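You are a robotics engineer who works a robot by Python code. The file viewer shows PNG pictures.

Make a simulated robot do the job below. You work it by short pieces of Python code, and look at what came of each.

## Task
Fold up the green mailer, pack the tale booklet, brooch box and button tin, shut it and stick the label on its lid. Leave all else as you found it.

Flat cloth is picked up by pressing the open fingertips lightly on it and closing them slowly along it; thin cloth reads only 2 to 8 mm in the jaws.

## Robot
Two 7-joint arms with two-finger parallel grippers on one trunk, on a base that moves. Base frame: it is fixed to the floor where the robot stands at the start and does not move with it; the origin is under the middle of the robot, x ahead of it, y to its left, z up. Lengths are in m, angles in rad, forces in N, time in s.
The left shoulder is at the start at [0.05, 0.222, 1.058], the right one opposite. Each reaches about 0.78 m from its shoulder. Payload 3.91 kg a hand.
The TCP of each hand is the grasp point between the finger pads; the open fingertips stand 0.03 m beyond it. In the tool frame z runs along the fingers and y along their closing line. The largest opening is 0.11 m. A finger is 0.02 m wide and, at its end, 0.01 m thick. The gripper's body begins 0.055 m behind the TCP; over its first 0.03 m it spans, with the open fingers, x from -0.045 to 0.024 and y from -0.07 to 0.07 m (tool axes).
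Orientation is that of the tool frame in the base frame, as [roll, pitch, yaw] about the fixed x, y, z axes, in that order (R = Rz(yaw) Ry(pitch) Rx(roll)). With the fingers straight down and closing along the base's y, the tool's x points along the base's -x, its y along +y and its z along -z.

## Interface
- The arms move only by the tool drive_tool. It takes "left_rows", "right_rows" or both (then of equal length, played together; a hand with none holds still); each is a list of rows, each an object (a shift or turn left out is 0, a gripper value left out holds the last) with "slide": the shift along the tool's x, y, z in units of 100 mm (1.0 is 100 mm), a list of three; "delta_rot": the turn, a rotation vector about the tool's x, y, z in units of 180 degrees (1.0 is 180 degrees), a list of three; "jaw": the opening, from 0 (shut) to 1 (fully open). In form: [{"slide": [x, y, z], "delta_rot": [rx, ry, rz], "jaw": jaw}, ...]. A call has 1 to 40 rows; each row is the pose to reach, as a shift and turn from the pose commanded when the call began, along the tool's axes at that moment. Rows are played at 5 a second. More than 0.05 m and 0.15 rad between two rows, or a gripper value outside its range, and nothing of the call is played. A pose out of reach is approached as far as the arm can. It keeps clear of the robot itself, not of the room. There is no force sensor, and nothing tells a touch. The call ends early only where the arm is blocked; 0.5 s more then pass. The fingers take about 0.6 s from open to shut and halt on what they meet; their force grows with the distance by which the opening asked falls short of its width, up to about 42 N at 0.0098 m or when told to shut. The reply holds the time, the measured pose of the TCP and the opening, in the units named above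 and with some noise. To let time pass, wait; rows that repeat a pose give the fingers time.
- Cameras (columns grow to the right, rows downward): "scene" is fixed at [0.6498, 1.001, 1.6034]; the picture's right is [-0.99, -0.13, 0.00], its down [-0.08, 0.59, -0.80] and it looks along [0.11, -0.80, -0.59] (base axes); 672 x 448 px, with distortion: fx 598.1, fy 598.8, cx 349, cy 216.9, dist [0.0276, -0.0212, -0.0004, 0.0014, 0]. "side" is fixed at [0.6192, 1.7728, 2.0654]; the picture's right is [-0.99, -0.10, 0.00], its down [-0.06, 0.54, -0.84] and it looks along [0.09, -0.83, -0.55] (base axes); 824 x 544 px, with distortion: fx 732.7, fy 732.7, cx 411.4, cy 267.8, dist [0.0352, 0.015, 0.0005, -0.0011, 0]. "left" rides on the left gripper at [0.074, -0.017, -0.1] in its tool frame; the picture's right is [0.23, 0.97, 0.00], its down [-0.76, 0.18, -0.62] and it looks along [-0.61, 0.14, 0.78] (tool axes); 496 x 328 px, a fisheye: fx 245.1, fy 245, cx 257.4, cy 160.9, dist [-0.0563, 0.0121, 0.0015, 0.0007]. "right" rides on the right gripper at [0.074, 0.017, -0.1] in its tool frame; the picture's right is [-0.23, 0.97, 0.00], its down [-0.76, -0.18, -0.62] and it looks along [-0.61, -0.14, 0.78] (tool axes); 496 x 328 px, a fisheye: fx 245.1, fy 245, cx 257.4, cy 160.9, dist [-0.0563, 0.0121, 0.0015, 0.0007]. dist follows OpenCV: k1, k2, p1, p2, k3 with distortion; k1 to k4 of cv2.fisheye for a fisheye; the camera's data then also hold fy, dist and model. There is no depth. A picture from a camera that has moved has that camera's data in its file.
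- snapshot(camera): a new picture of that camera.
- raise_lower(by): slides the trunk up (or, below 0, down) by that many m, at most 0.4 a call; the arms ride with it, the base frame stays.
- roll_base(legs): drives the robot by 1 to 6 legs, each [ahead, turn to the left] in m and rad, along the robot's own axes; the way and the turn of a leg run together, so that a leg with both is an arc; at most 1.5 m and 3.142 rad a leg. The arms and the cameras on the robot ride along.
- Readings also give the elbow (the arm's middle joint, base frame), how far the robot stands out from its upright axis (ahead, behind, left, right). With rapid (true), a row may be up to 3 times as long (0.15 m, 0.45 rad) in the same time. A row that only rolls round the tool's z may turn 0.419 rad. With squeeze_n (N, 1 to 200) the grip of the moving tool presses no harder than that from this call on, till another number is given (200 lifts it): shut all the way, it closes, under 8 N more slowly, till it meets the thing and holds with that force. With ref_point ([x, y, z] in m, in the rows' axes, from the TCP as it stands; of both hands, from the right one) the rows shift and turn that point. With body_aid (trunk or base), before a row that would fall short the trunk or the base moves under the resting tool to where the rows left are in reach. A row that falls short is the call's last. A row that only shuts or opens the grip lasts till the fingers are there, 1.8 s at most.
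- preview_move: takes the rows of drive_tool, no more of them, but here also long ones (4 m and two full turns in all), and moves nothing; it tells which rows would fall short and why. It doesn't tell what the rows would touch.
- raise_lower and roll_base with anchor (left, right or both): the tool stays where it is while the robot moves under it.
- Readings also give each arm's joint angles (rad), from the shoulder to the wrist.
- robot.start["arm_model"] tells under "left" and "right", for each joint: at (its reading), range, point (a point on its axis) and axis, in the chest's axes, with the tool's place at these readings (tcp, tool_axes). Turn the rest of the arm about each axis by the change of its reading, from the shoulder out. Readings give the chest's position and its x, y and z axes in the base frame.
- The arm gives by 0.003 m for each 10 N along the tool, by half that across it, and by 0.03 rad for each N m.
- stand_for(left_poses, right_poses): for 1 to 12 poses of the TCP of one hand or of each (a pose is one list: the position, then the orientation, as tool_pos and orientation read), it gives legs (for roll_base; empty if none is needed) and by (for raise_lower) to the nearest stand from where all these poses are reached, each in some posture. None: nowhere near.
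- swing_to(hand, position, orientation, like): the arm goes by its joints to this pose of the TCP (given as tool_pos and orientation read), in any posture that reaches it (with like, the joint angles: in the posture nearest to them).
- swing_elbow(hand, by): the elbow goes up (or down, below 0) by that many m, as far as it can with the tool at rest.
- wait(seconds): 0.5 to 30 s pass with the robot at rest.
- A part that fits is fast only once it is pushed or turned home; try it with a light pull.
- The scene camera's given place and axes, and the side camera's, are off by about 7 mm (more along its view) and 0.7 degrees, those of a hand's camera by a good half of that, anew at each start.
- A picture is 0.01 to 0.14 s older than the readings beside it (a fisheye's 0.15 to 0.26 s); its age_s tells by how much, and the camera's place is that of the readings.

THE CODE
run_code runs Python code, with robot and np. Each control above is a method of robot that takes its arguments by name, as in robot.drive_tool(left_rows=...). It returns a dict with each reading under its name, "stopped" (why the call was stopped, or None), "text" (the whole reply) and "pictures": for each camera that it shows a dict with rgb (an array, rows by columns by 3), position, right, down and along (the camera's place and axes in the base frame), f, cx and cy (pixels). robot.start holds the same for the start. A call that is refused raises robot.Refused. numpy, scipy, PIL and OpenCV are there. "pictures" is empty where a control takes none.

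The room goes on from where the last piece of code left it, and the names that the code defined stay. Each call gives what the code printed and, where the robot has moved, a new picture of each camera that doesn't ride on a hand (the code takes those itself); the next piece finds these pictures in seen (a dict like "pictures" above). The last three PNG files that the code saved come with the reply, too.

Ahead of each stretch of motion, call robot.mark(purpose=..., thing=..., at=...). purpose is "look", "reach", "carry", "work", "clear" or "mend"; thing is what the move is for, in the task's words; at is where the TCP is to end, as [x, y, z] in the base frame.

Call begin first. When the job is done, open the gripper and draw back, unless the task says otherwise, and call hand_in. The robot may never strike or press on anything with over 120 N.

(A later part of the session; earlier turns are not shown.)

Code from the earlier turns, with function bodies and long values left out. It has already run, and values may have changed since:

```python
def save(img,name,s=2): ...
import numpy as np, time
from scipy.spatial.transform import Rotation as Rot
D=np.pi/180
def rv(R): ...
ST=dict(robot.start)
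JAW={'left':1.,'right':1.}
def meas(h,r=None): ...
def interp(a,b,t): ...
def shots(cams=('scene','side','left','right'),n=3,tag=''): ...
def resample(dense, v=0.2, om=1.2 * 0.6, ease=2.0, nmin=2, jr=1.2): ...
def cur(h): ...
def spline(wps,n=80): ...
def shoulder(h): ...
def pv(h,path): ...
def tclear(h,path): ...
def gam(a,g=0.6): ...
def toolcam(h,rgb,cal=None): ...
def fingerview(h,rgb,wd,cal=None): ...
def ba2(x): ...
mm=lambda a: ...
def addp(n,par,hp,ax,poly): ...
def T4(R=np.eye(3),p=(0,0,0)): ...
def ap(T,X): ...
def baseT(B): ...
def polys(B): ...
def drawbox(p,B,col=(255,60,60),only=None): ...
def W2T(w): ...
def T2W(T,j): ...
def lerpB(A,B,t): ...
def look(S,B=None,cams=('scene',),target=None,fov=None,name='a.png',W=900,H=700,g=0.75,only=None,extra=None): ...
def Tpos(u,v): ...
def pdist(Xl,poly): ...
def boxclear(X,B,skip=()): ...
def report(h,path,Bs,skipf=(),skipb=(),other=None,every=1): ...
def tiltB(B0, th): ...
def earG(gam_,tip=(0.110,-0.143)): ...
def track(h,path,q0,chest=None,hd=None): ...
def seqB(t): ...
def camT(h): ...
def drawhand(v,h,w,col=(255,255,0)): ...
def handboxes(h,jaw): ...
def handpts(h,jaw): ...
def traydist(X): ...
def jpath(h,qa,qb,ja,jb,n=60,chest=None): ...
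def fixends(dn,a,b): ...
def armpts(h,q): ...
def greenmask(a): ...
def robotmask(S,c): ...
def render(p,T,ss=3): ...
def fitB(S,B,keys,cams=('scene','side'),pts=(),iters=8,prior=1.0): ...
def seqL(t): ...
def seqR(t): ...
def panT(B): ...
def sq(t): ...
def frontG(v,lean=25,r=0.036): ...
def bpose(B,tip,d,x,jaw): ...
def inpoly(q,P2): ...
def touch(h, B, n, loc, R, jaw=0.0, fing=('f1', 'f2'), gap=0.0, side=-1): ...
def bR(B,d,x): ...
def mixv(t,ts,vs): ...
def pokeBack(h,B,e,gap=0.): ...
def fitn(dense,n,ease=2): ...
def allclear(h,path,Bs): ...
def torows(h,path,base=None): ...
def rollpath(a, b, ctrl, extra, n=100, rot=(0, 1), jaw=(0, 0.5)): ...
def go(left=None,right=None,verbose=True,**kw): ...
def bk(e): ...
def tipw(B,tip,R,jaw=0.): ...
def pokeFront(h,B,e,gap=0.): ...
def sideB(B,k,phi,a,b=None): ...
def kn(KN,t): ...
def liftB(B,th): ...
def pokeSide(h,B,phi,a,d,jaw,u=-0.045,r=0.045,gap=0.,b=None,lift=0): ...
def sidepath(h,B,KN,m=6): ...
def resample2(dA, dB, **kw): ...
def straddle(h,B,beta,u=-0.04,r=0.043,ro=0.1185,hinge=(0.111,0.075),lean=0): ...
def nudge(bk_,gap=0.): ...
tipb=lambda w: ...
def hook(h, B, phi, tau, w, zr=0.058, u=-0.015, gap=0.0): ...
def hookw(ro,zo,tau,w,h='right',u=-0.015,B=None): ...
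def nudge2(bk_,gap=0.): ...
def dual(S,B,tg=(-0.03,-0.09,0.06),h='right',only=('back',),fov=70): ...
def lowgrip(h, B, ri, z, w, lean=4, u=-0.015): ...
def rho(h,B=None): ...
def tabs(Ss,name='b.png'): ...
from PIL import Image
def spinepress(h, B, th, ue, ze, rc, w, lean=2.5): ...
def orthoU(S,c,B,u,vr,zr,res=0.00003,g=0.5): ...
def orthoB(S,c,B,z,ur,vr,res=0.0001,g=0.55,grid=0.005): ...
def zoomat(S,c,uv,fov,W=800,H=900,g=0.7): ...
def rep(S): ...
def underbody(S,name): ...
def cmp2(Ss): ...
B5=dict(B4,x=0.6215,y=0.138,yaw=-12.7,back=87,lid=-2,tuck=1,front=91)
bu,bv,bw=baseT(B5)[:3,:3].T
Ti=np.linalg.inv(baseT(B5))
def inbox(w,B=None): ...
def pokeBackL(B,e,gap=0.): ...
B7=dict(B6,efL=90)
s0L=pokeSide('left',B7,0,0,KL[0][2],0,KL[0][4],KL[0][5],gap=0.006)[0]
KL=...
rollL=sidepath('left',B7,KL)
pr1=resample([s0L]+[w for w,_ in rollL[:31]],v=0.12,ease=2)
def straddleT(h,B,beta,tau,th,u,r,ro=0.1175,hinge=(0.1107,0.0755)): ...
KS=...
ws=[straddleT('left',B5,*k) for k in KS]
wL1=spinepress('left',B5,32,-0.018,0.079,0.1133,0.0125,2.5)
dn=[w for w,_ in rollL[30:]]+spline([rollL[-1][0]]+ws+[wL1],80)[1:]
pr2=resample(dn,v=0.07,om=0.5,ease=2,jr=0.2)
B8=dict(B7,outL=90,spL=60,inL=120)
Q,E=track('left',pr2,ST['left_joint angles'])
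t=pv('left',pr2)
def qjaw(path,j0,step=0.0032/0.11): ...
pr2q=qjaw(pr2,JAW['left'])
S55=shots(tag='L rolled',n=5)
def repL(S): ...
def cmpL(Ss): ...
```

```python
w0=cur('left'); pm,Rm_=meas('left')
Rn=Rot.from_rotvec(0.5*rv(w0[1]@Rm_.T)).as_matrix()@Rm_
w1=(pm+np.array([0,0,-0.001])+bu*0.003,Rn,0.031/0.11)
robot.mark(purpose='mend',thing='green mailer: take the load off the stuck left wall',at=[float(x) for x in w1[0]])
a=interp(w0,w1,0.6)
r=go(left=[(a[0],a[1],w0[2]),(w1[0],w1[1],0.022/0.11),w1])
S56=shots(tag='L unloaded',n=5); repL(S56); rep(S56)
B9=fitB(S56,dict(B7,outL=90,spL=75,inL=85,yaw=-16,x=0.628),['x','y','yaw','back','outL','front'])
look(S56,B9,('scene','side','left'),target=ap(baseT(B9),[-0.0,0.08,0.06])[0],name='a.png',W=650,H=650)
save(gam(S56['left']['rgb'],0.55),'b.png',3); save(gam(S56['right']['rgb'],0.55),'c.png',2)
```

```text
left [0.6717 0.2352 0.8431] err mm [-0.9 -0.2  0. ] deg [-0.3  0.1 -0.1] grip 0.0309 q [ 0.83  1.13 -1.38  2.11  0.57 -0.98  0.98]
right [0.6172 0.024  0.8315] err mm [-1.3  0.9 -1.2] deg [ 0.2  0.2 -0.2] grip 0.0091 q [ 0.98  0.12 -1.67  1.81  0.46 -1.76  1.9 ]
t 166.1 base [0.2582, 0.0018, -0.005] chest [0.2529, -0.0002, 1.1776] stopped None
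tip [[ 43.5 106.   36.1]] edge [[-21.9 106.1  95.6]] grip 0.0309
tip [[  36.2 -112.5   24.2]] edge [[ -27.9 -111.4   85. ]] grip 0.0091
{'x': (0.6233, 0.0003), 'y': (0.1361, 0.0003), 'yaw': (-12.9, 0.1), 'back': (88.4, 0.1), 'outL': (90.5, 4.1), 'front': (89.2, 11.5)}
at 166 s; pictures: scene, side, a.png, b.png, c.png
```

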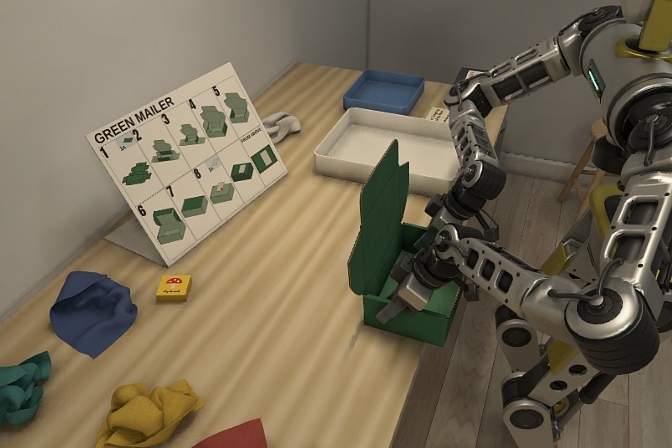

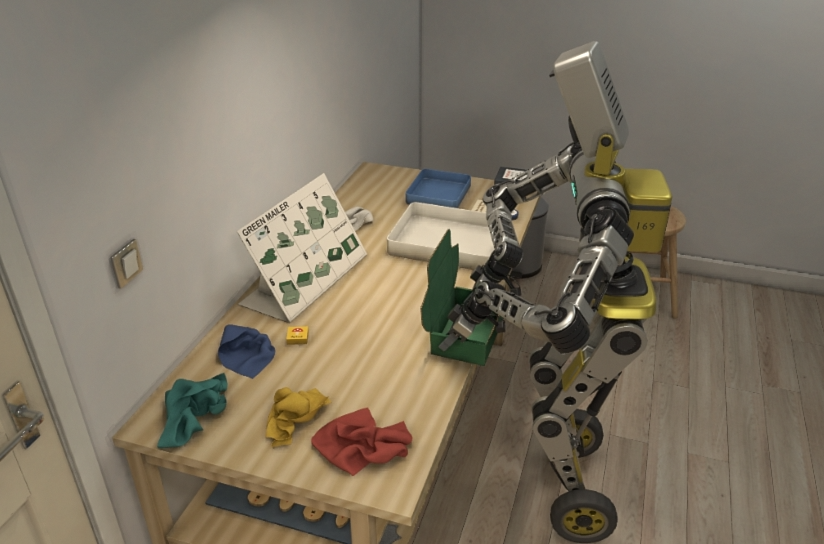

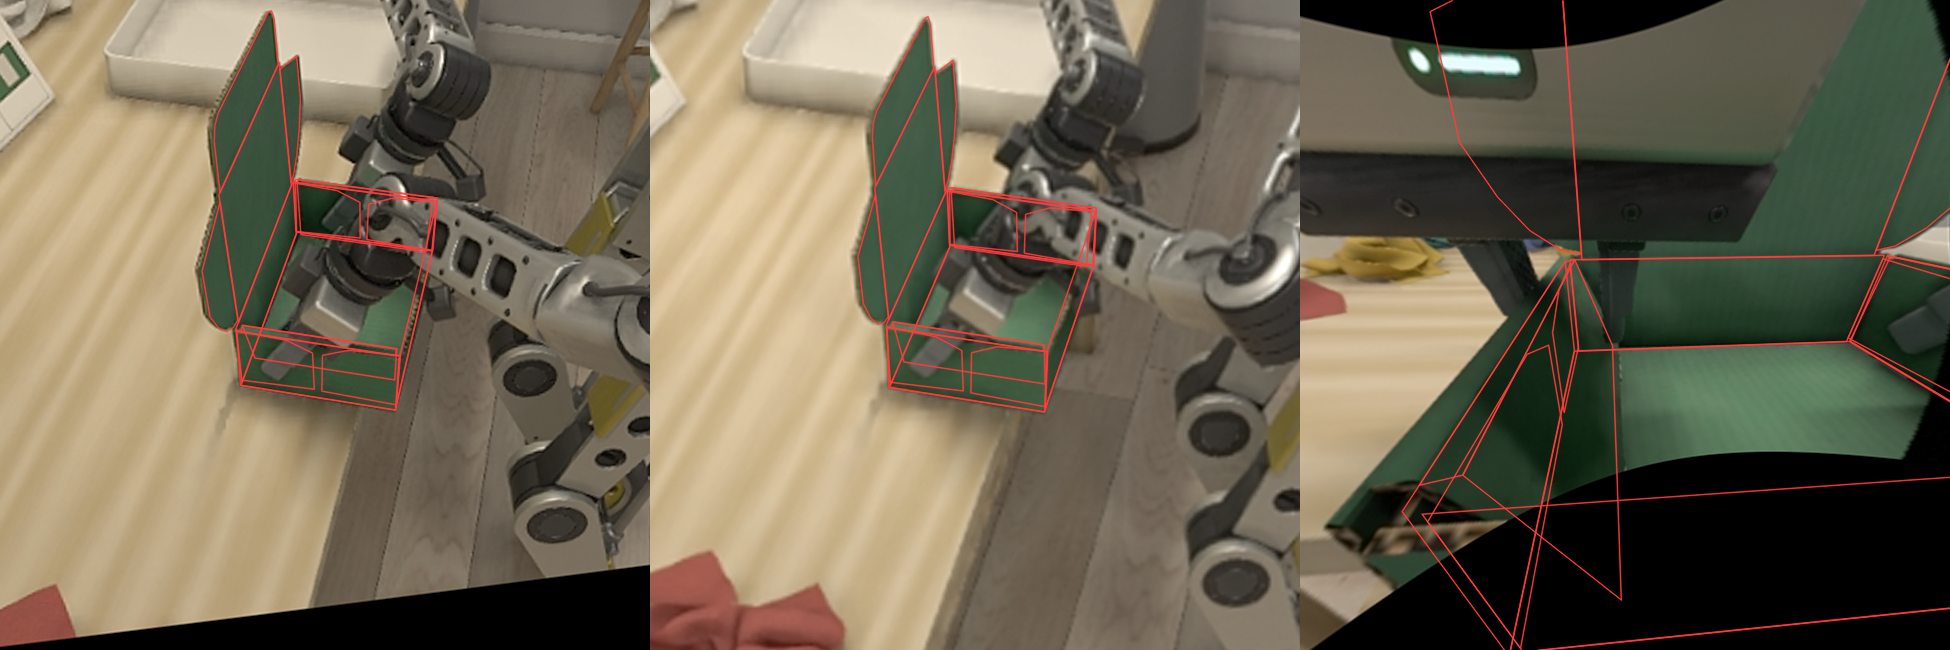

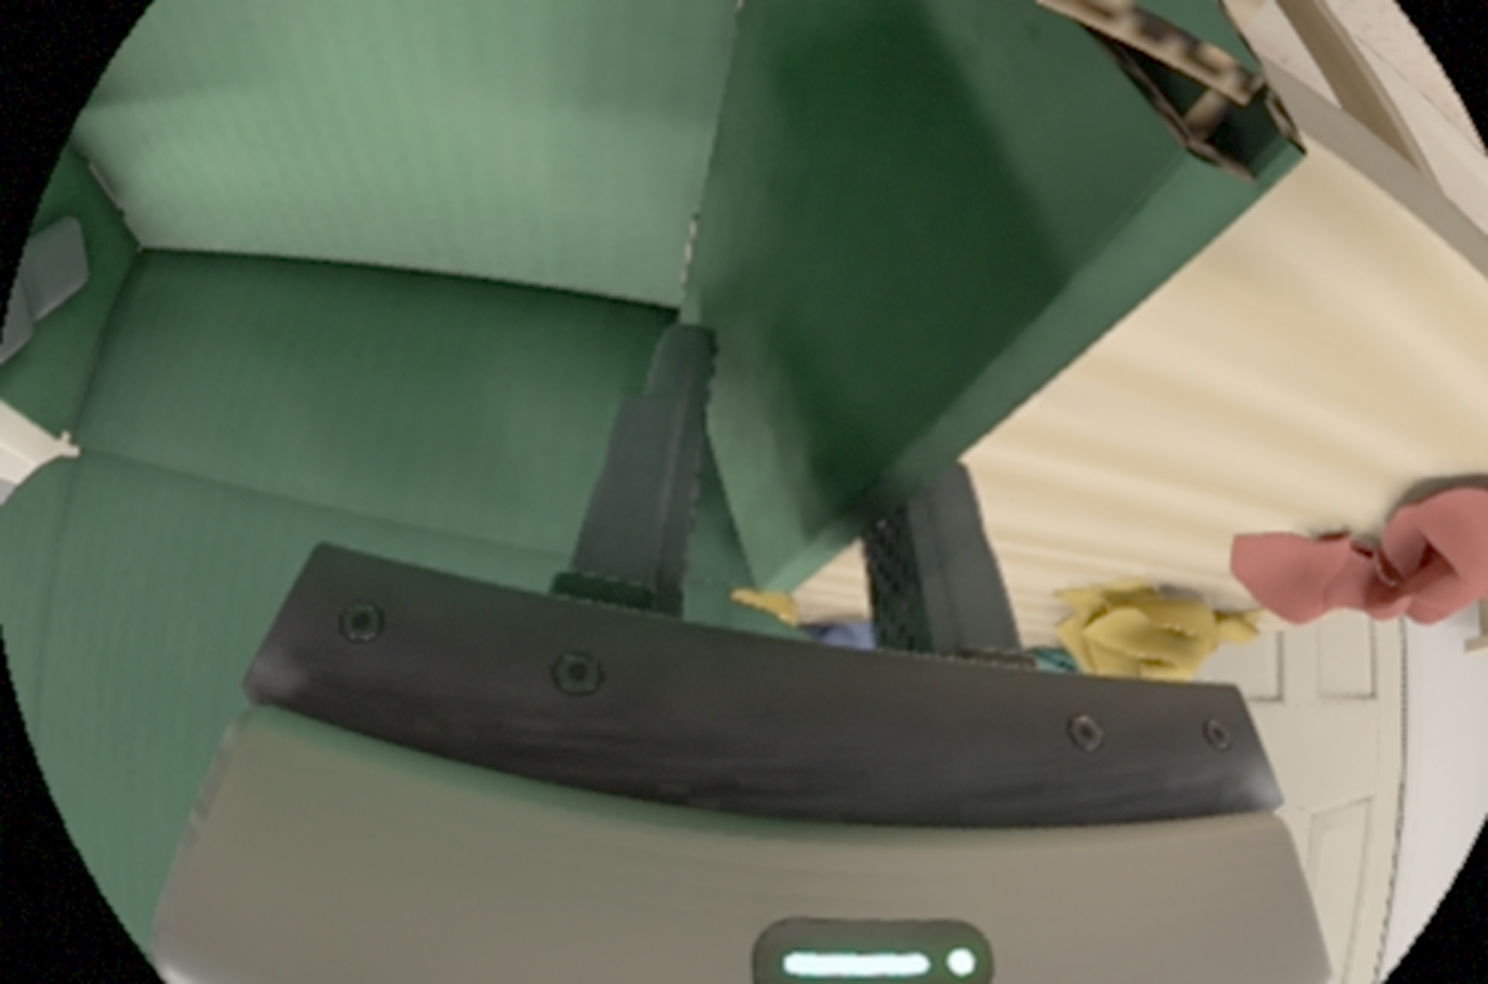

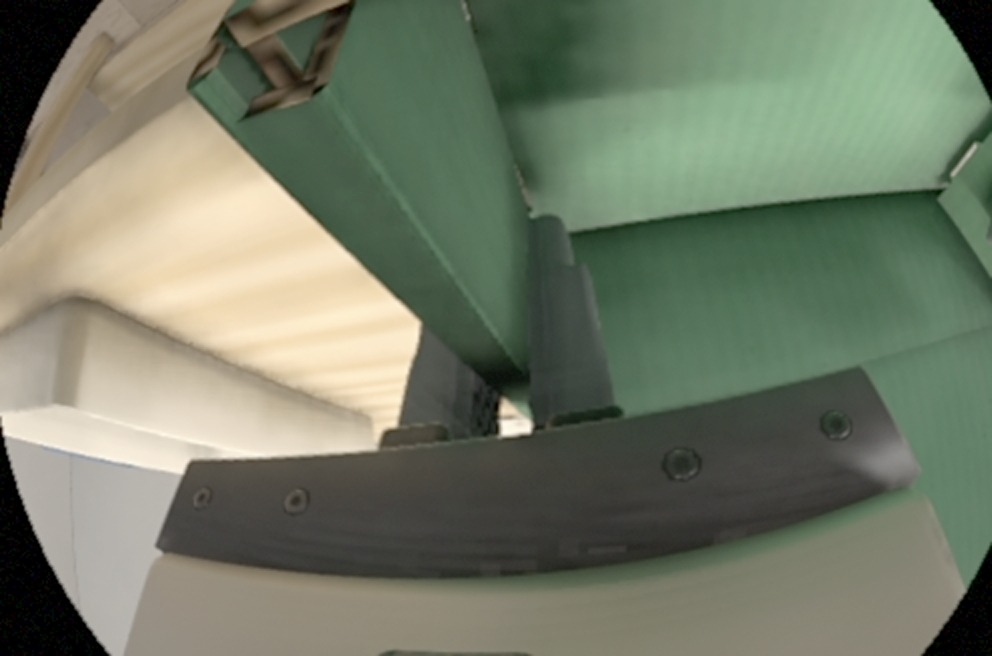

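```python
w0=cur('left')
wa=spinepress('left',B5,32,-0.019,0.080,0.1020,0.032,1.0)
wb=spinepress('left',B5,32,-0.019,0.0805,0.1075,0.020,1.0)
wc=spinepress('left',B5,32,-0.019,0.081,0.1112,0.0,1.0)
wm=(interp(w0,wa,0.6)[0]-bv*0.001,interp(w0,wa,0.6)[1],0.031/0.11)
wa=(wa[0],wa[1],0.031/0.11)
robot.mark(purpose='mend',thing='green mailer: pinch the foot of the left inner wall over its slots',at=[float(x) for x in wc[0]])
pth=resample(spline([w0,wa]),v=0.05,ease=1.5)+[wb,(interp(wb,wc,0.8)[0],wc[1],0.0),wc,wc]
print(len(pth))
r=go(left=pth,squeeze_n=200)
S57=shots(tag='L low pinch',n=5); repL(S57); rep(S57)
cmpL([S56,S57]); save(gam(S57['left']['rgb'],0.55),'c.png',3)
```

```text
8
left [0.6743 0.24   0.829 ] err mm [-1.5 -0.4  0.4] deg [-0.6  0.1 -0.5] grip 0.0088 q [ 0.81  1.12 -1.38  2.07  0.55 -0.93  0.98]
right [0.6177 0.0229 0.8319] err mm [-0.8 -0.2 -0.8] deg [ 0.   0.  -0.3] grip 0.009 q [ 0.98  0.13 -1.67  1.81  0.46 -1.76  1.9 ]
t 167.9 base [0.2582, 0.0017, -0.005] chest [0.2527, -0.0002, 1.1776] stopped None
tip [[ 45.  111.2  22.1]] edge [[-20.4 111.3  81.4]] grip 0.0088
tip [[  37.  -113.6   24.7]] edge [[ -27.3 -112.2   85.2]] grip 0.009
at 168 s; pictures: scene, side, a.png, b.png, c.png
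```

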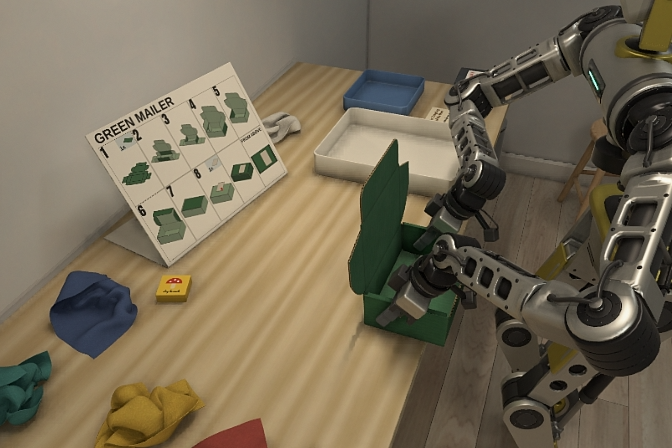

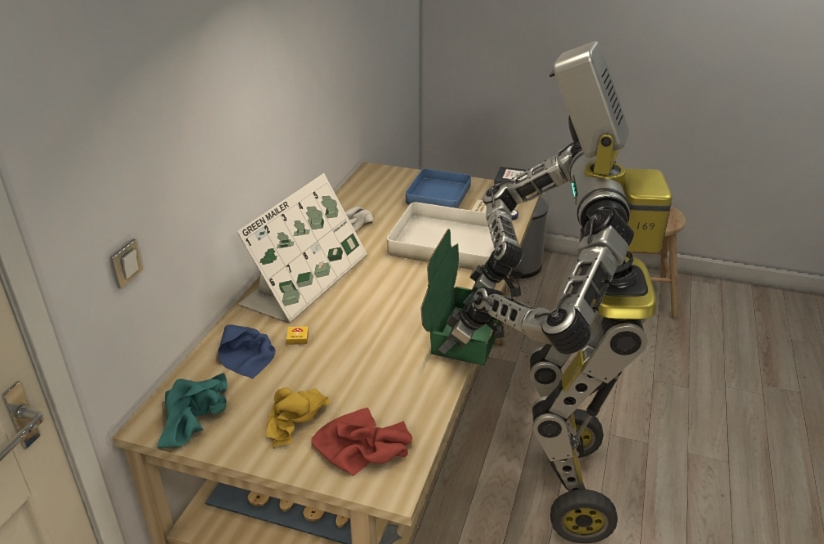

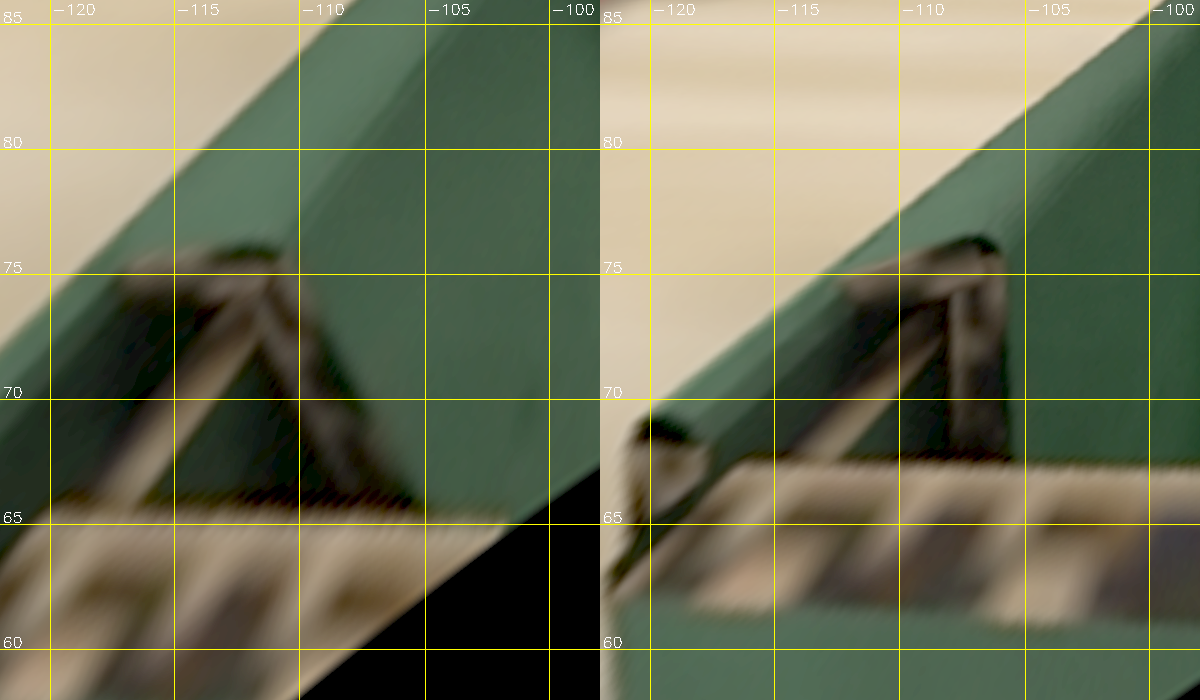

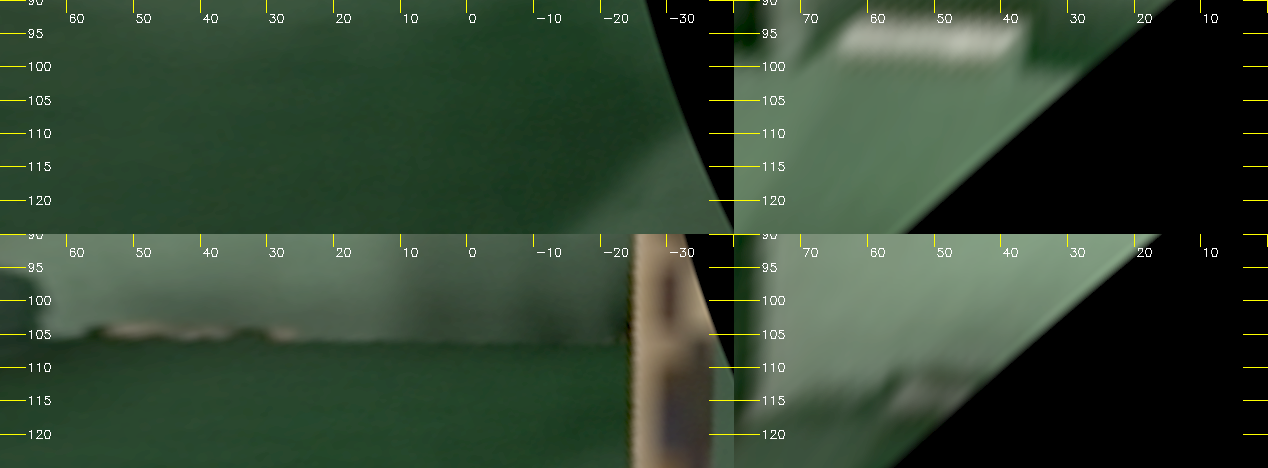

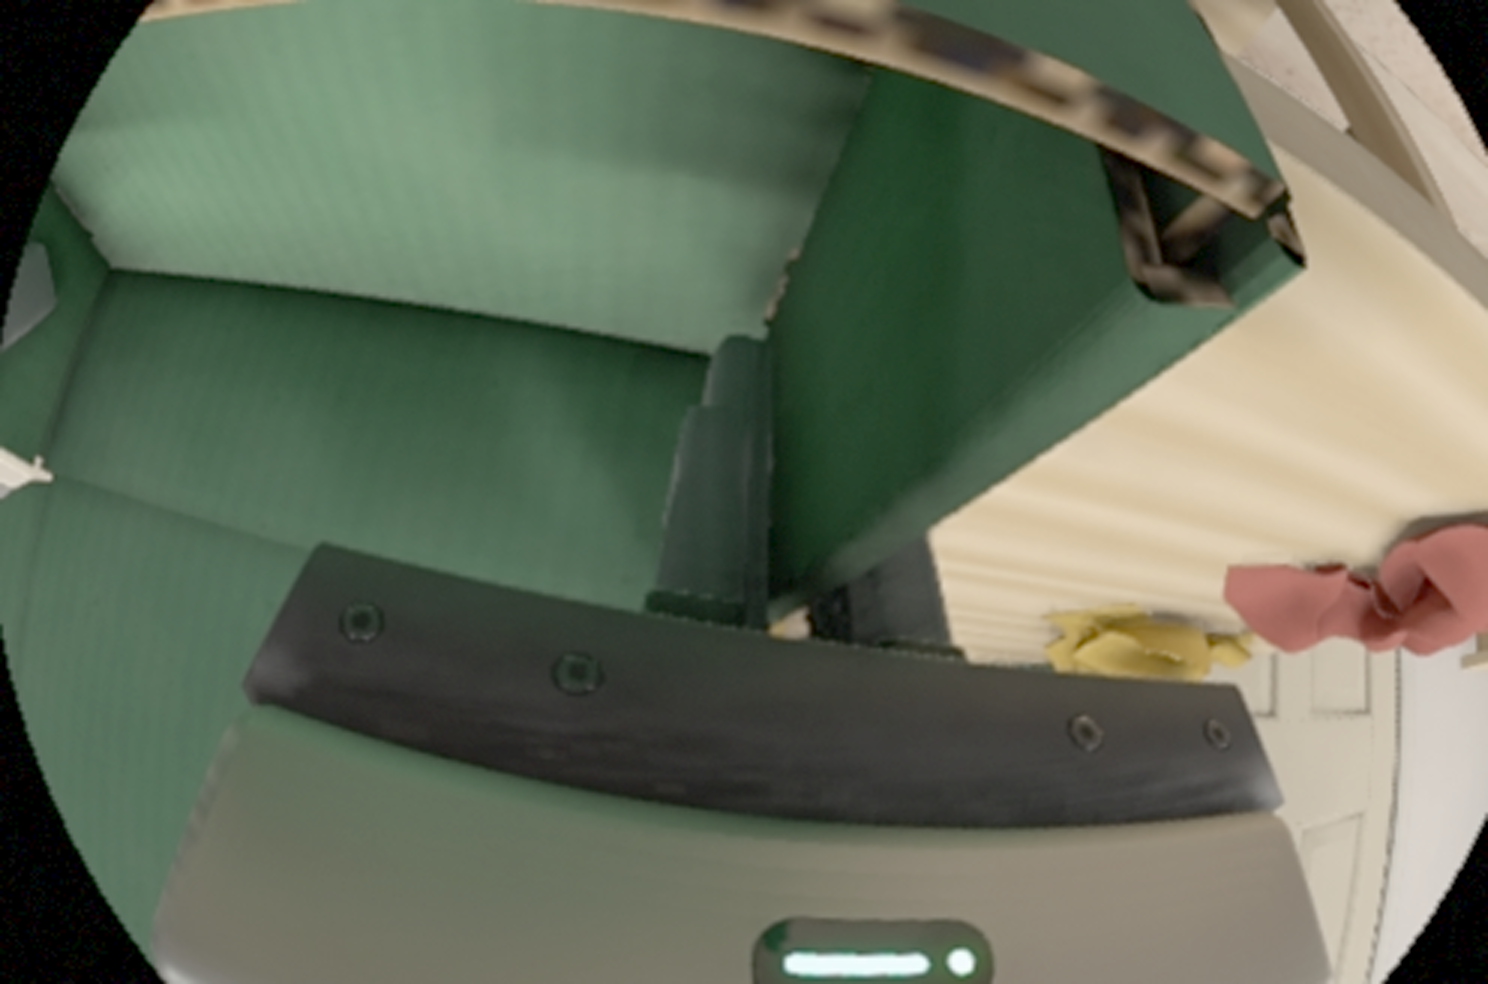

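```python
w1=spinepress('left',B5,33,-0.020,0.077,0.1125,0.012,2.0)
w2=spinepress('left',B5,33,-0.020,0.057,0.1135,0.012,2.5)
robot.mark(purpose='work',thing='green mailer: press the left wall spine home',at=[float(x) for x in w2[0]])
w0=cur('left')
pth=[(interp(w0,w1,0.5)[0]+bw*0.002,interp(w0,w1,0.5)[1],w1[2])]+resample(spline([w1,w2]),v=0.04,ease=1.5)
print(len(pth))
r=go(left=pth)
S58=shots(tag='L pressed',n=5); repL(S58); rep(S58)
cmpL([S57,S58]); save(gam(S58['left']['rgb'],0.55),'c.png',3)
```

```text
6
left [0.6754 0.2408 0.819 ] err mm [-0.7 -2.7 13.5] deg [-0.4  0.9 -0.5] grip 0.0124 q [ 0.78  1.1  -1.39  2.04  0.51 -0.93  0.99]
right [0.6174 0.0224 0.8324] err mm [-1.1 -0.7 -0.3] deg [ 0.4  0.1 -0.2] grip 0.009 q [ 0.98  0.12 -1.67  1.8   0.46 -1.75  1.9 ]
t 169.2 base [0.2582, 0.0018, -0.005] chest [0.2511, -0.0004, 1.1789] stopped None
tip [[ 46.  112.8  12.1]] edge [[-19.6 111.4  71.3]] grip 0.0124
tip [[  36.8 -114.    25.1]] edge [[ -27.4 -113.    85.8]] grip 0.009
at 169 s; pictures: scene, side, a.png, b.png, c.png
```

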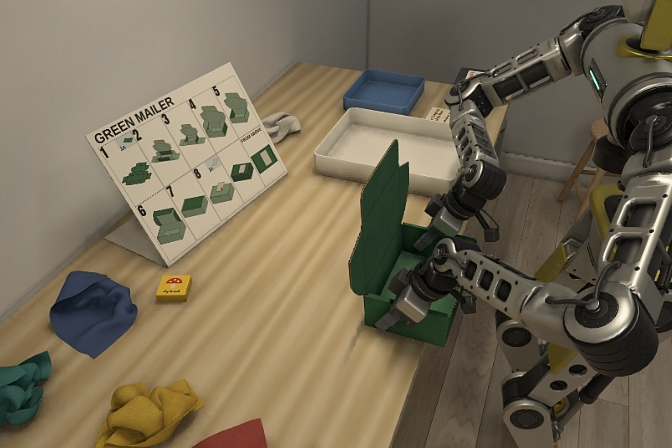

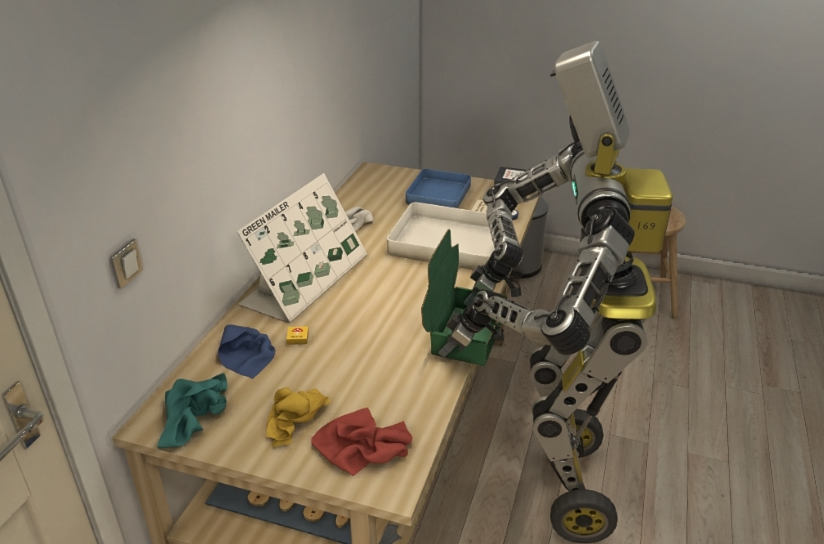

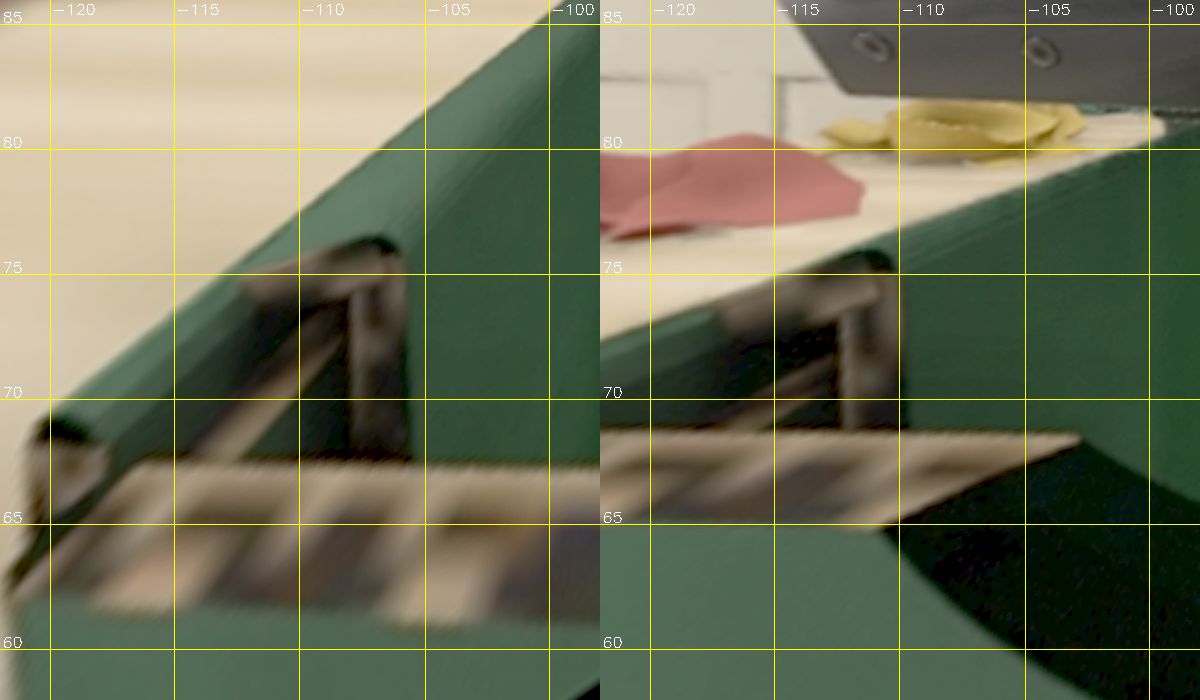

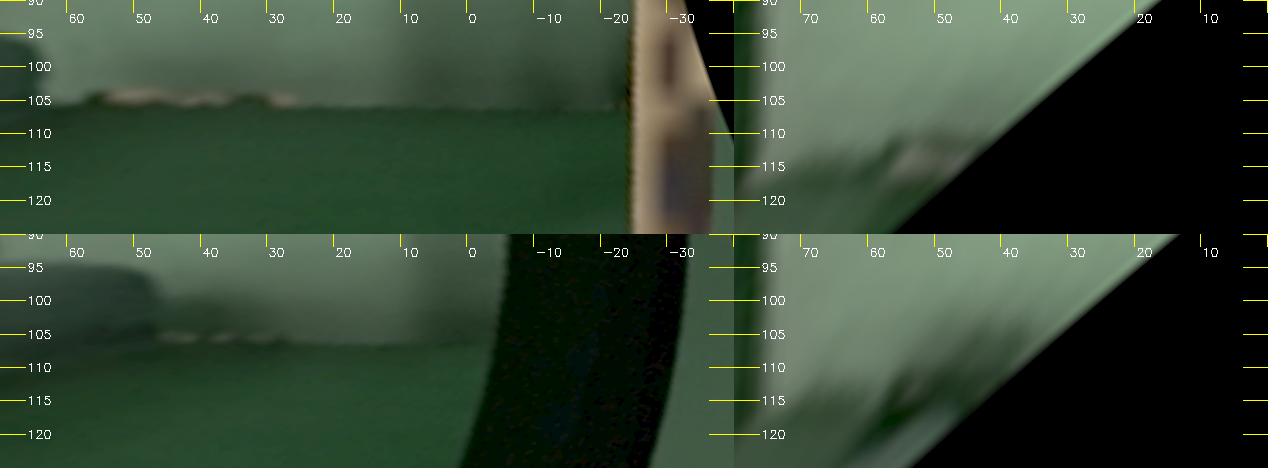

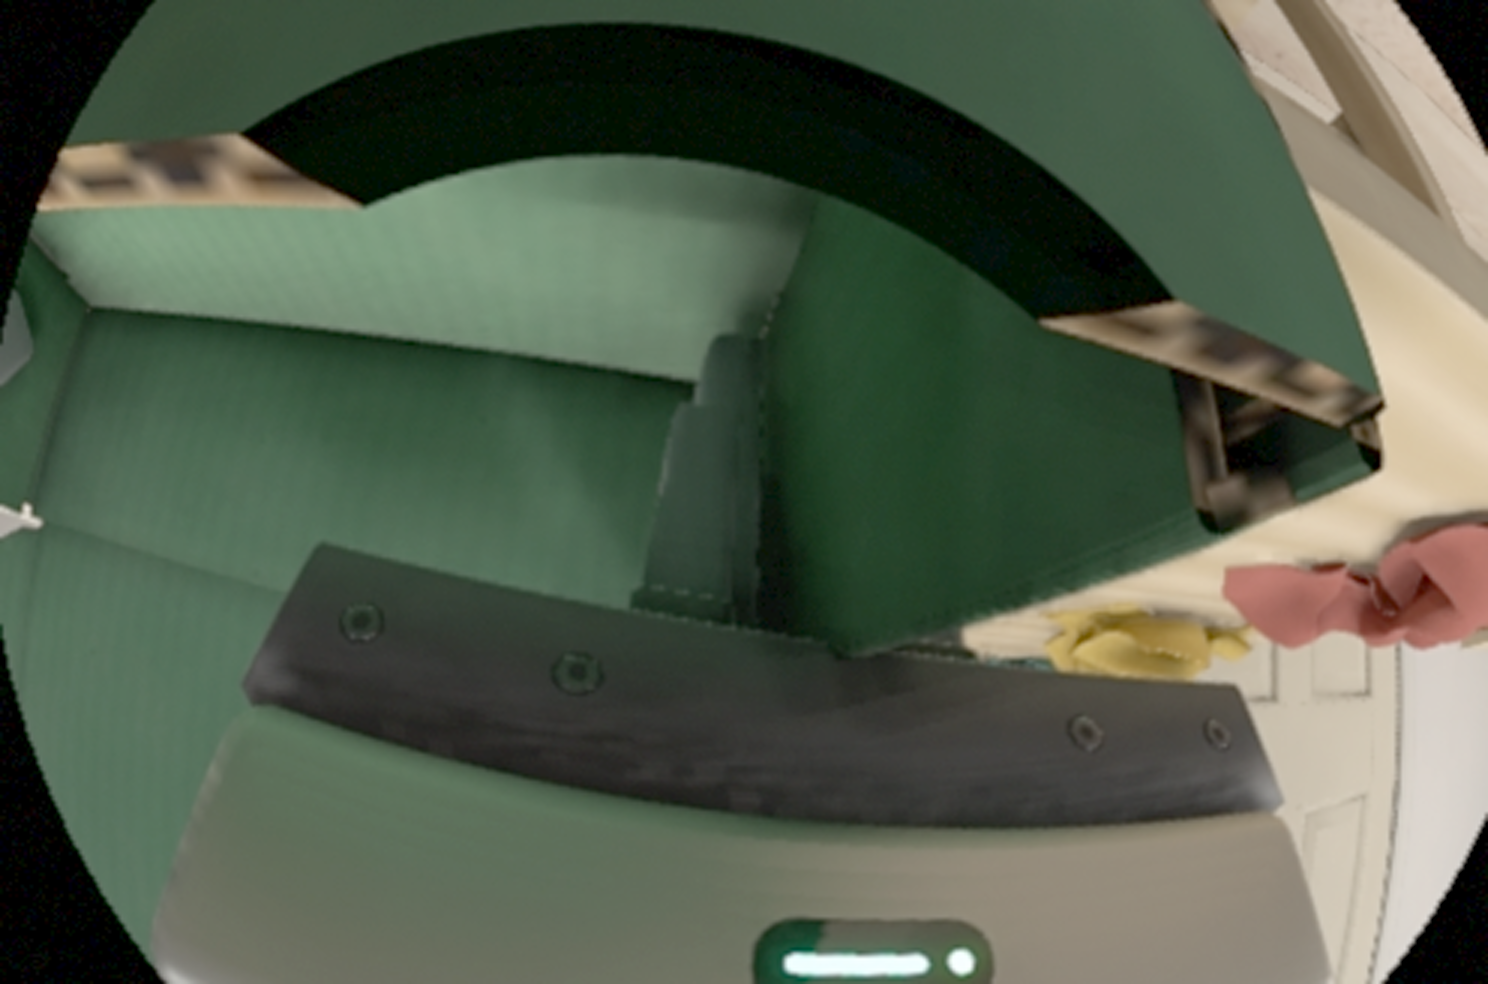

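```python
w0=cur('left')
w2=spinepress('left',B5,33,-0.019,0.051,0.1125,0.012,3.5)
robot.mark(purpose='work',thing='green mailer: press the left wall spine home',at=[float(x) for x in w2[0]])
r=go(left=resample(spline([w0,w2]),v=0.02,ease=1.0))
S59=shots(tag='L pressed2',n=5); repL(S59); rep(S59)
cmpL([S58,S59]); save(gam(S59['left']['rgb'],0.55),'c.png',3)
```

```text
left [0.6751 0.2412 0.8174] err mm [-1.9 -1.7 17.9] deg [-1.   1.3 -0.7] grip 0.0124 q [ 0.78  1.09 -1.39  2.04  0.51 -0.94  0.98]
right [0.6169 0.0223 0.8324] err mm [-1.6 -0.8 -0.3] deg [ 0.5  0.  -0.3] grip 0.009 q [ 0.98  0.12 -1.67  1.8   0.46 -1.75  1.9 ]
t 170.1 base [0.2582, 0.0018, -0.005] chest [0.2501, -0.0013, 1.1778] stopped None
tip [[ 45.5 113.2  10.4]] edge [[-19.8 111.8  69.9]] grip 0.0124
tip [[  36.3 -114.1   25.2]] edge [[ -27.9 -113.2   85.8]] grip 0.009
at 170 s; pictures: scene, side, a.png, b.png, c.png
```

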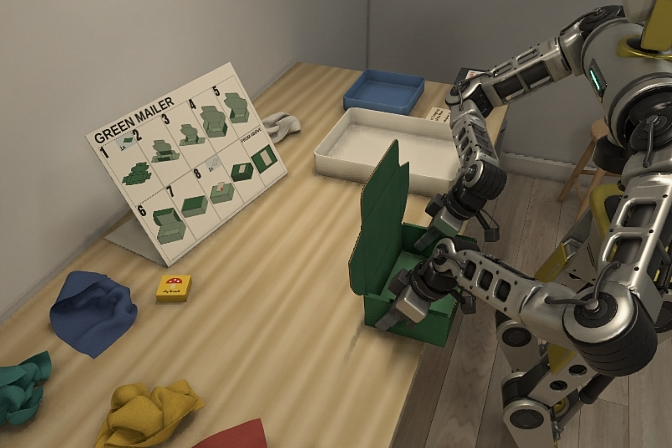

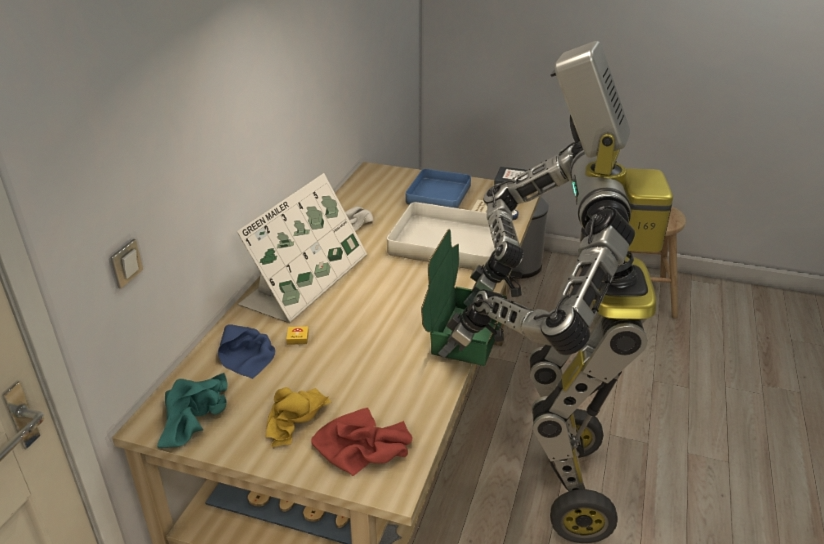

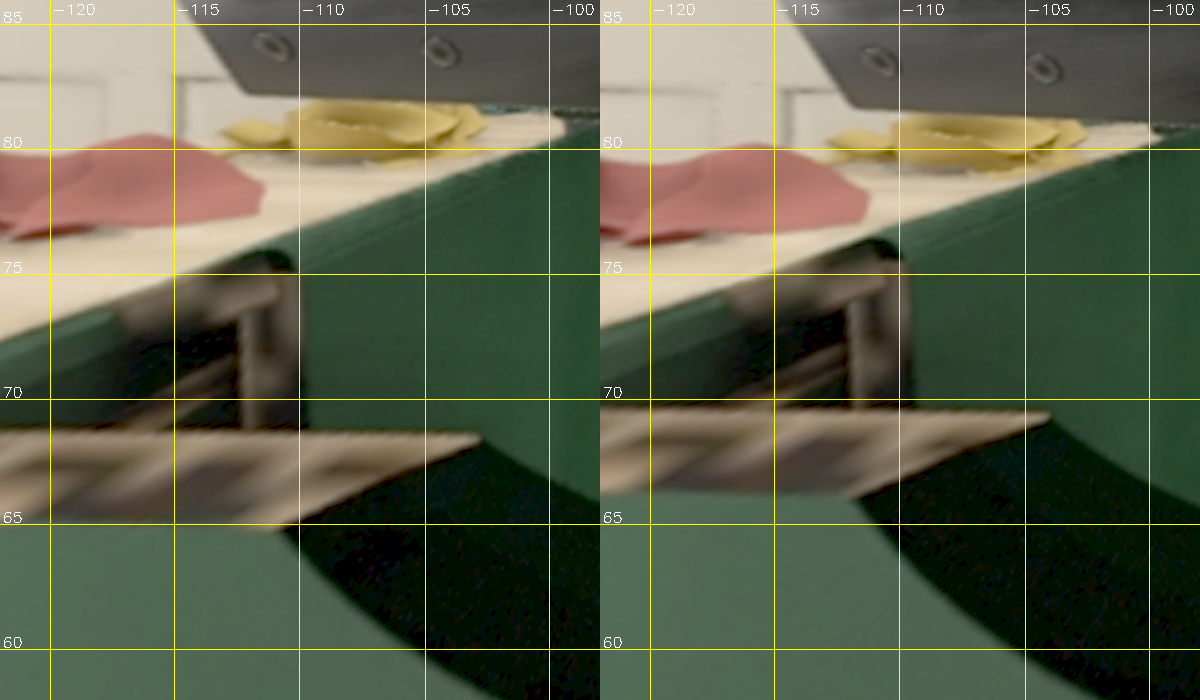

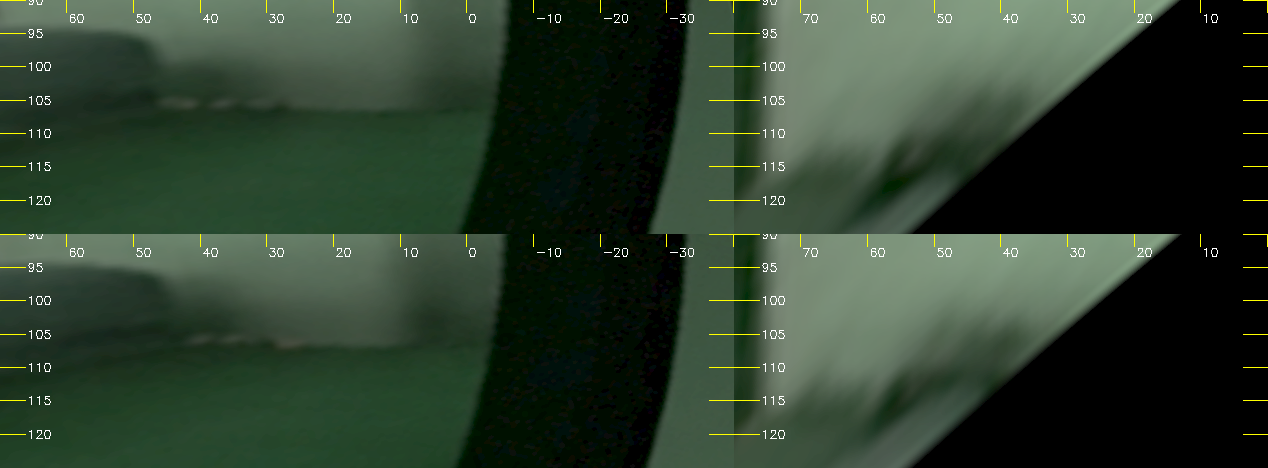

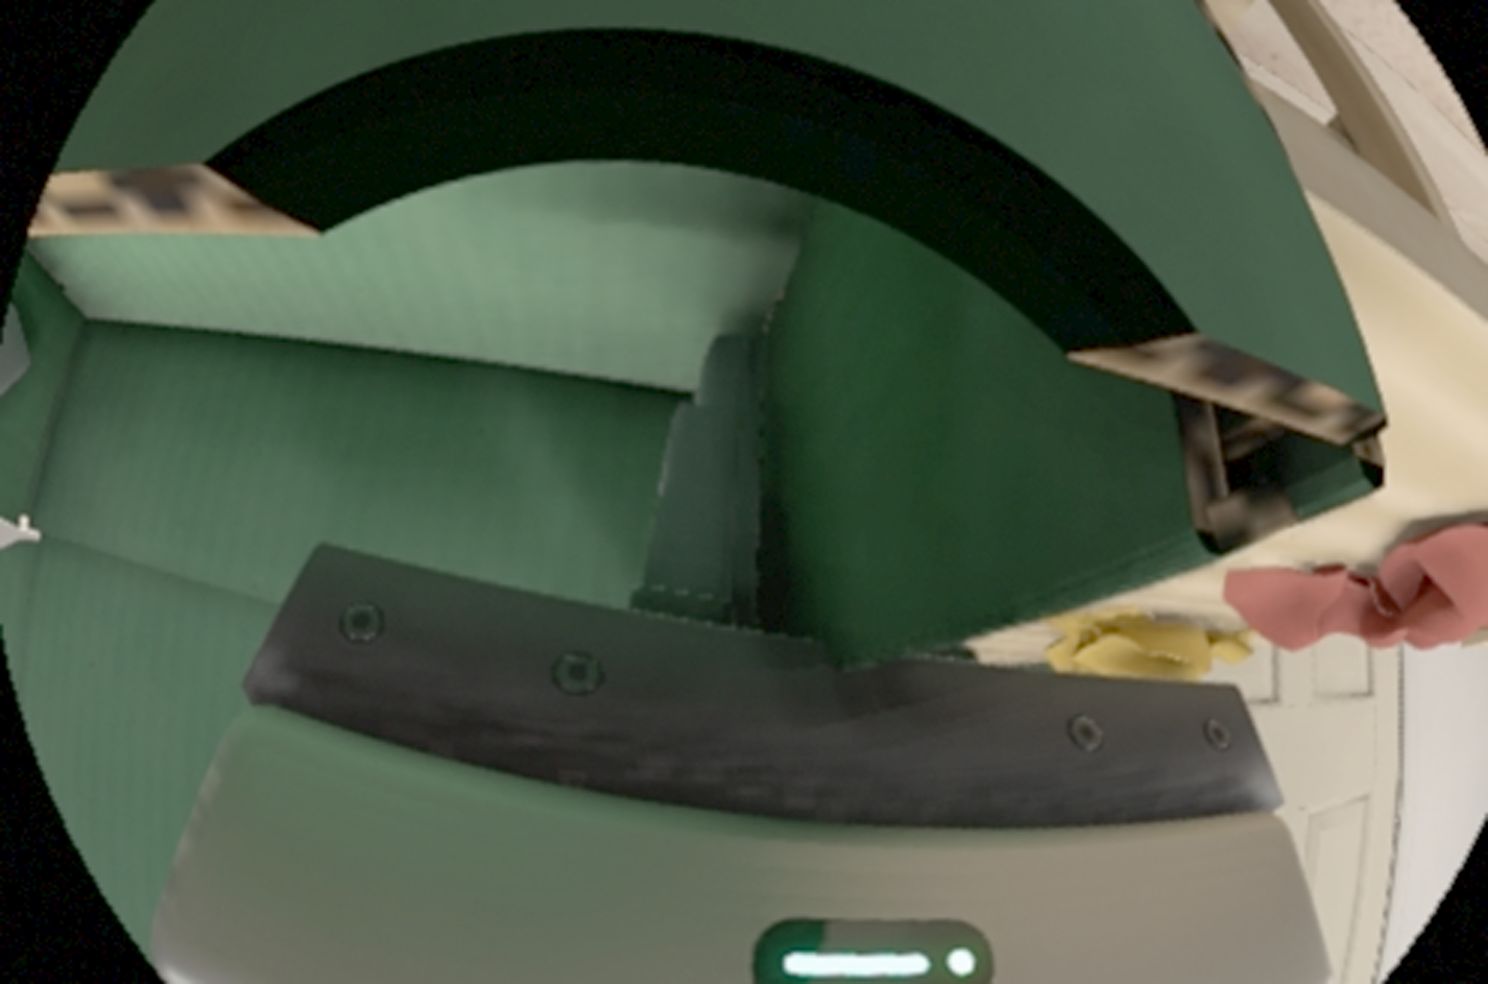

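```python
w0=cur('left')
w1=(w0[0]+bw*0.002,w0[1],0.020/0.11)
robot.mark(purpose='work',thing='green mailer: press the left wall spine home',at=[float(x) for x in w1[0]])
r=go(left=[w1,w1])
S60=shots(tag='L pressed3',n=6); repL(S60); rep(S60)
cmpL([S59,S60]); save(gam(S60['left']['rgb'],0.55),'c.png',3)
```

```text
left [0.6751 0.2404 0.8166] err mm [-1.9 -2.5 15.1] deg [-0.   1.5 -0.7] grip 0.0204 q [ 0.79  1.09 -1.39  2.04  0.51 -0.96  0.98]
right [0.6175 0.0234 0.8316] err mm [-1.   0.3 -1.1] deg [ 0.4  0.1 -0.3] grip 0.009 q [ 0.98  0.12 -1.67  1.8   0.46 -1.75  1.9 ]
t 170.8 base [0.2582, 0.0018, -0.005] chest [0.2504, -0.0012, 1.1776] stopped None
tip [[ 45.4 112.9   9.5]] edge [[-19.4 110.5  69.4]] grip 0.0204
tip [[  36.7 -113.    24.3]] edge [[ -27.5 -111.9   85. ]] grip 0.009
at 171 s; pictures: scene, side, a.png, b.png, c.png
```

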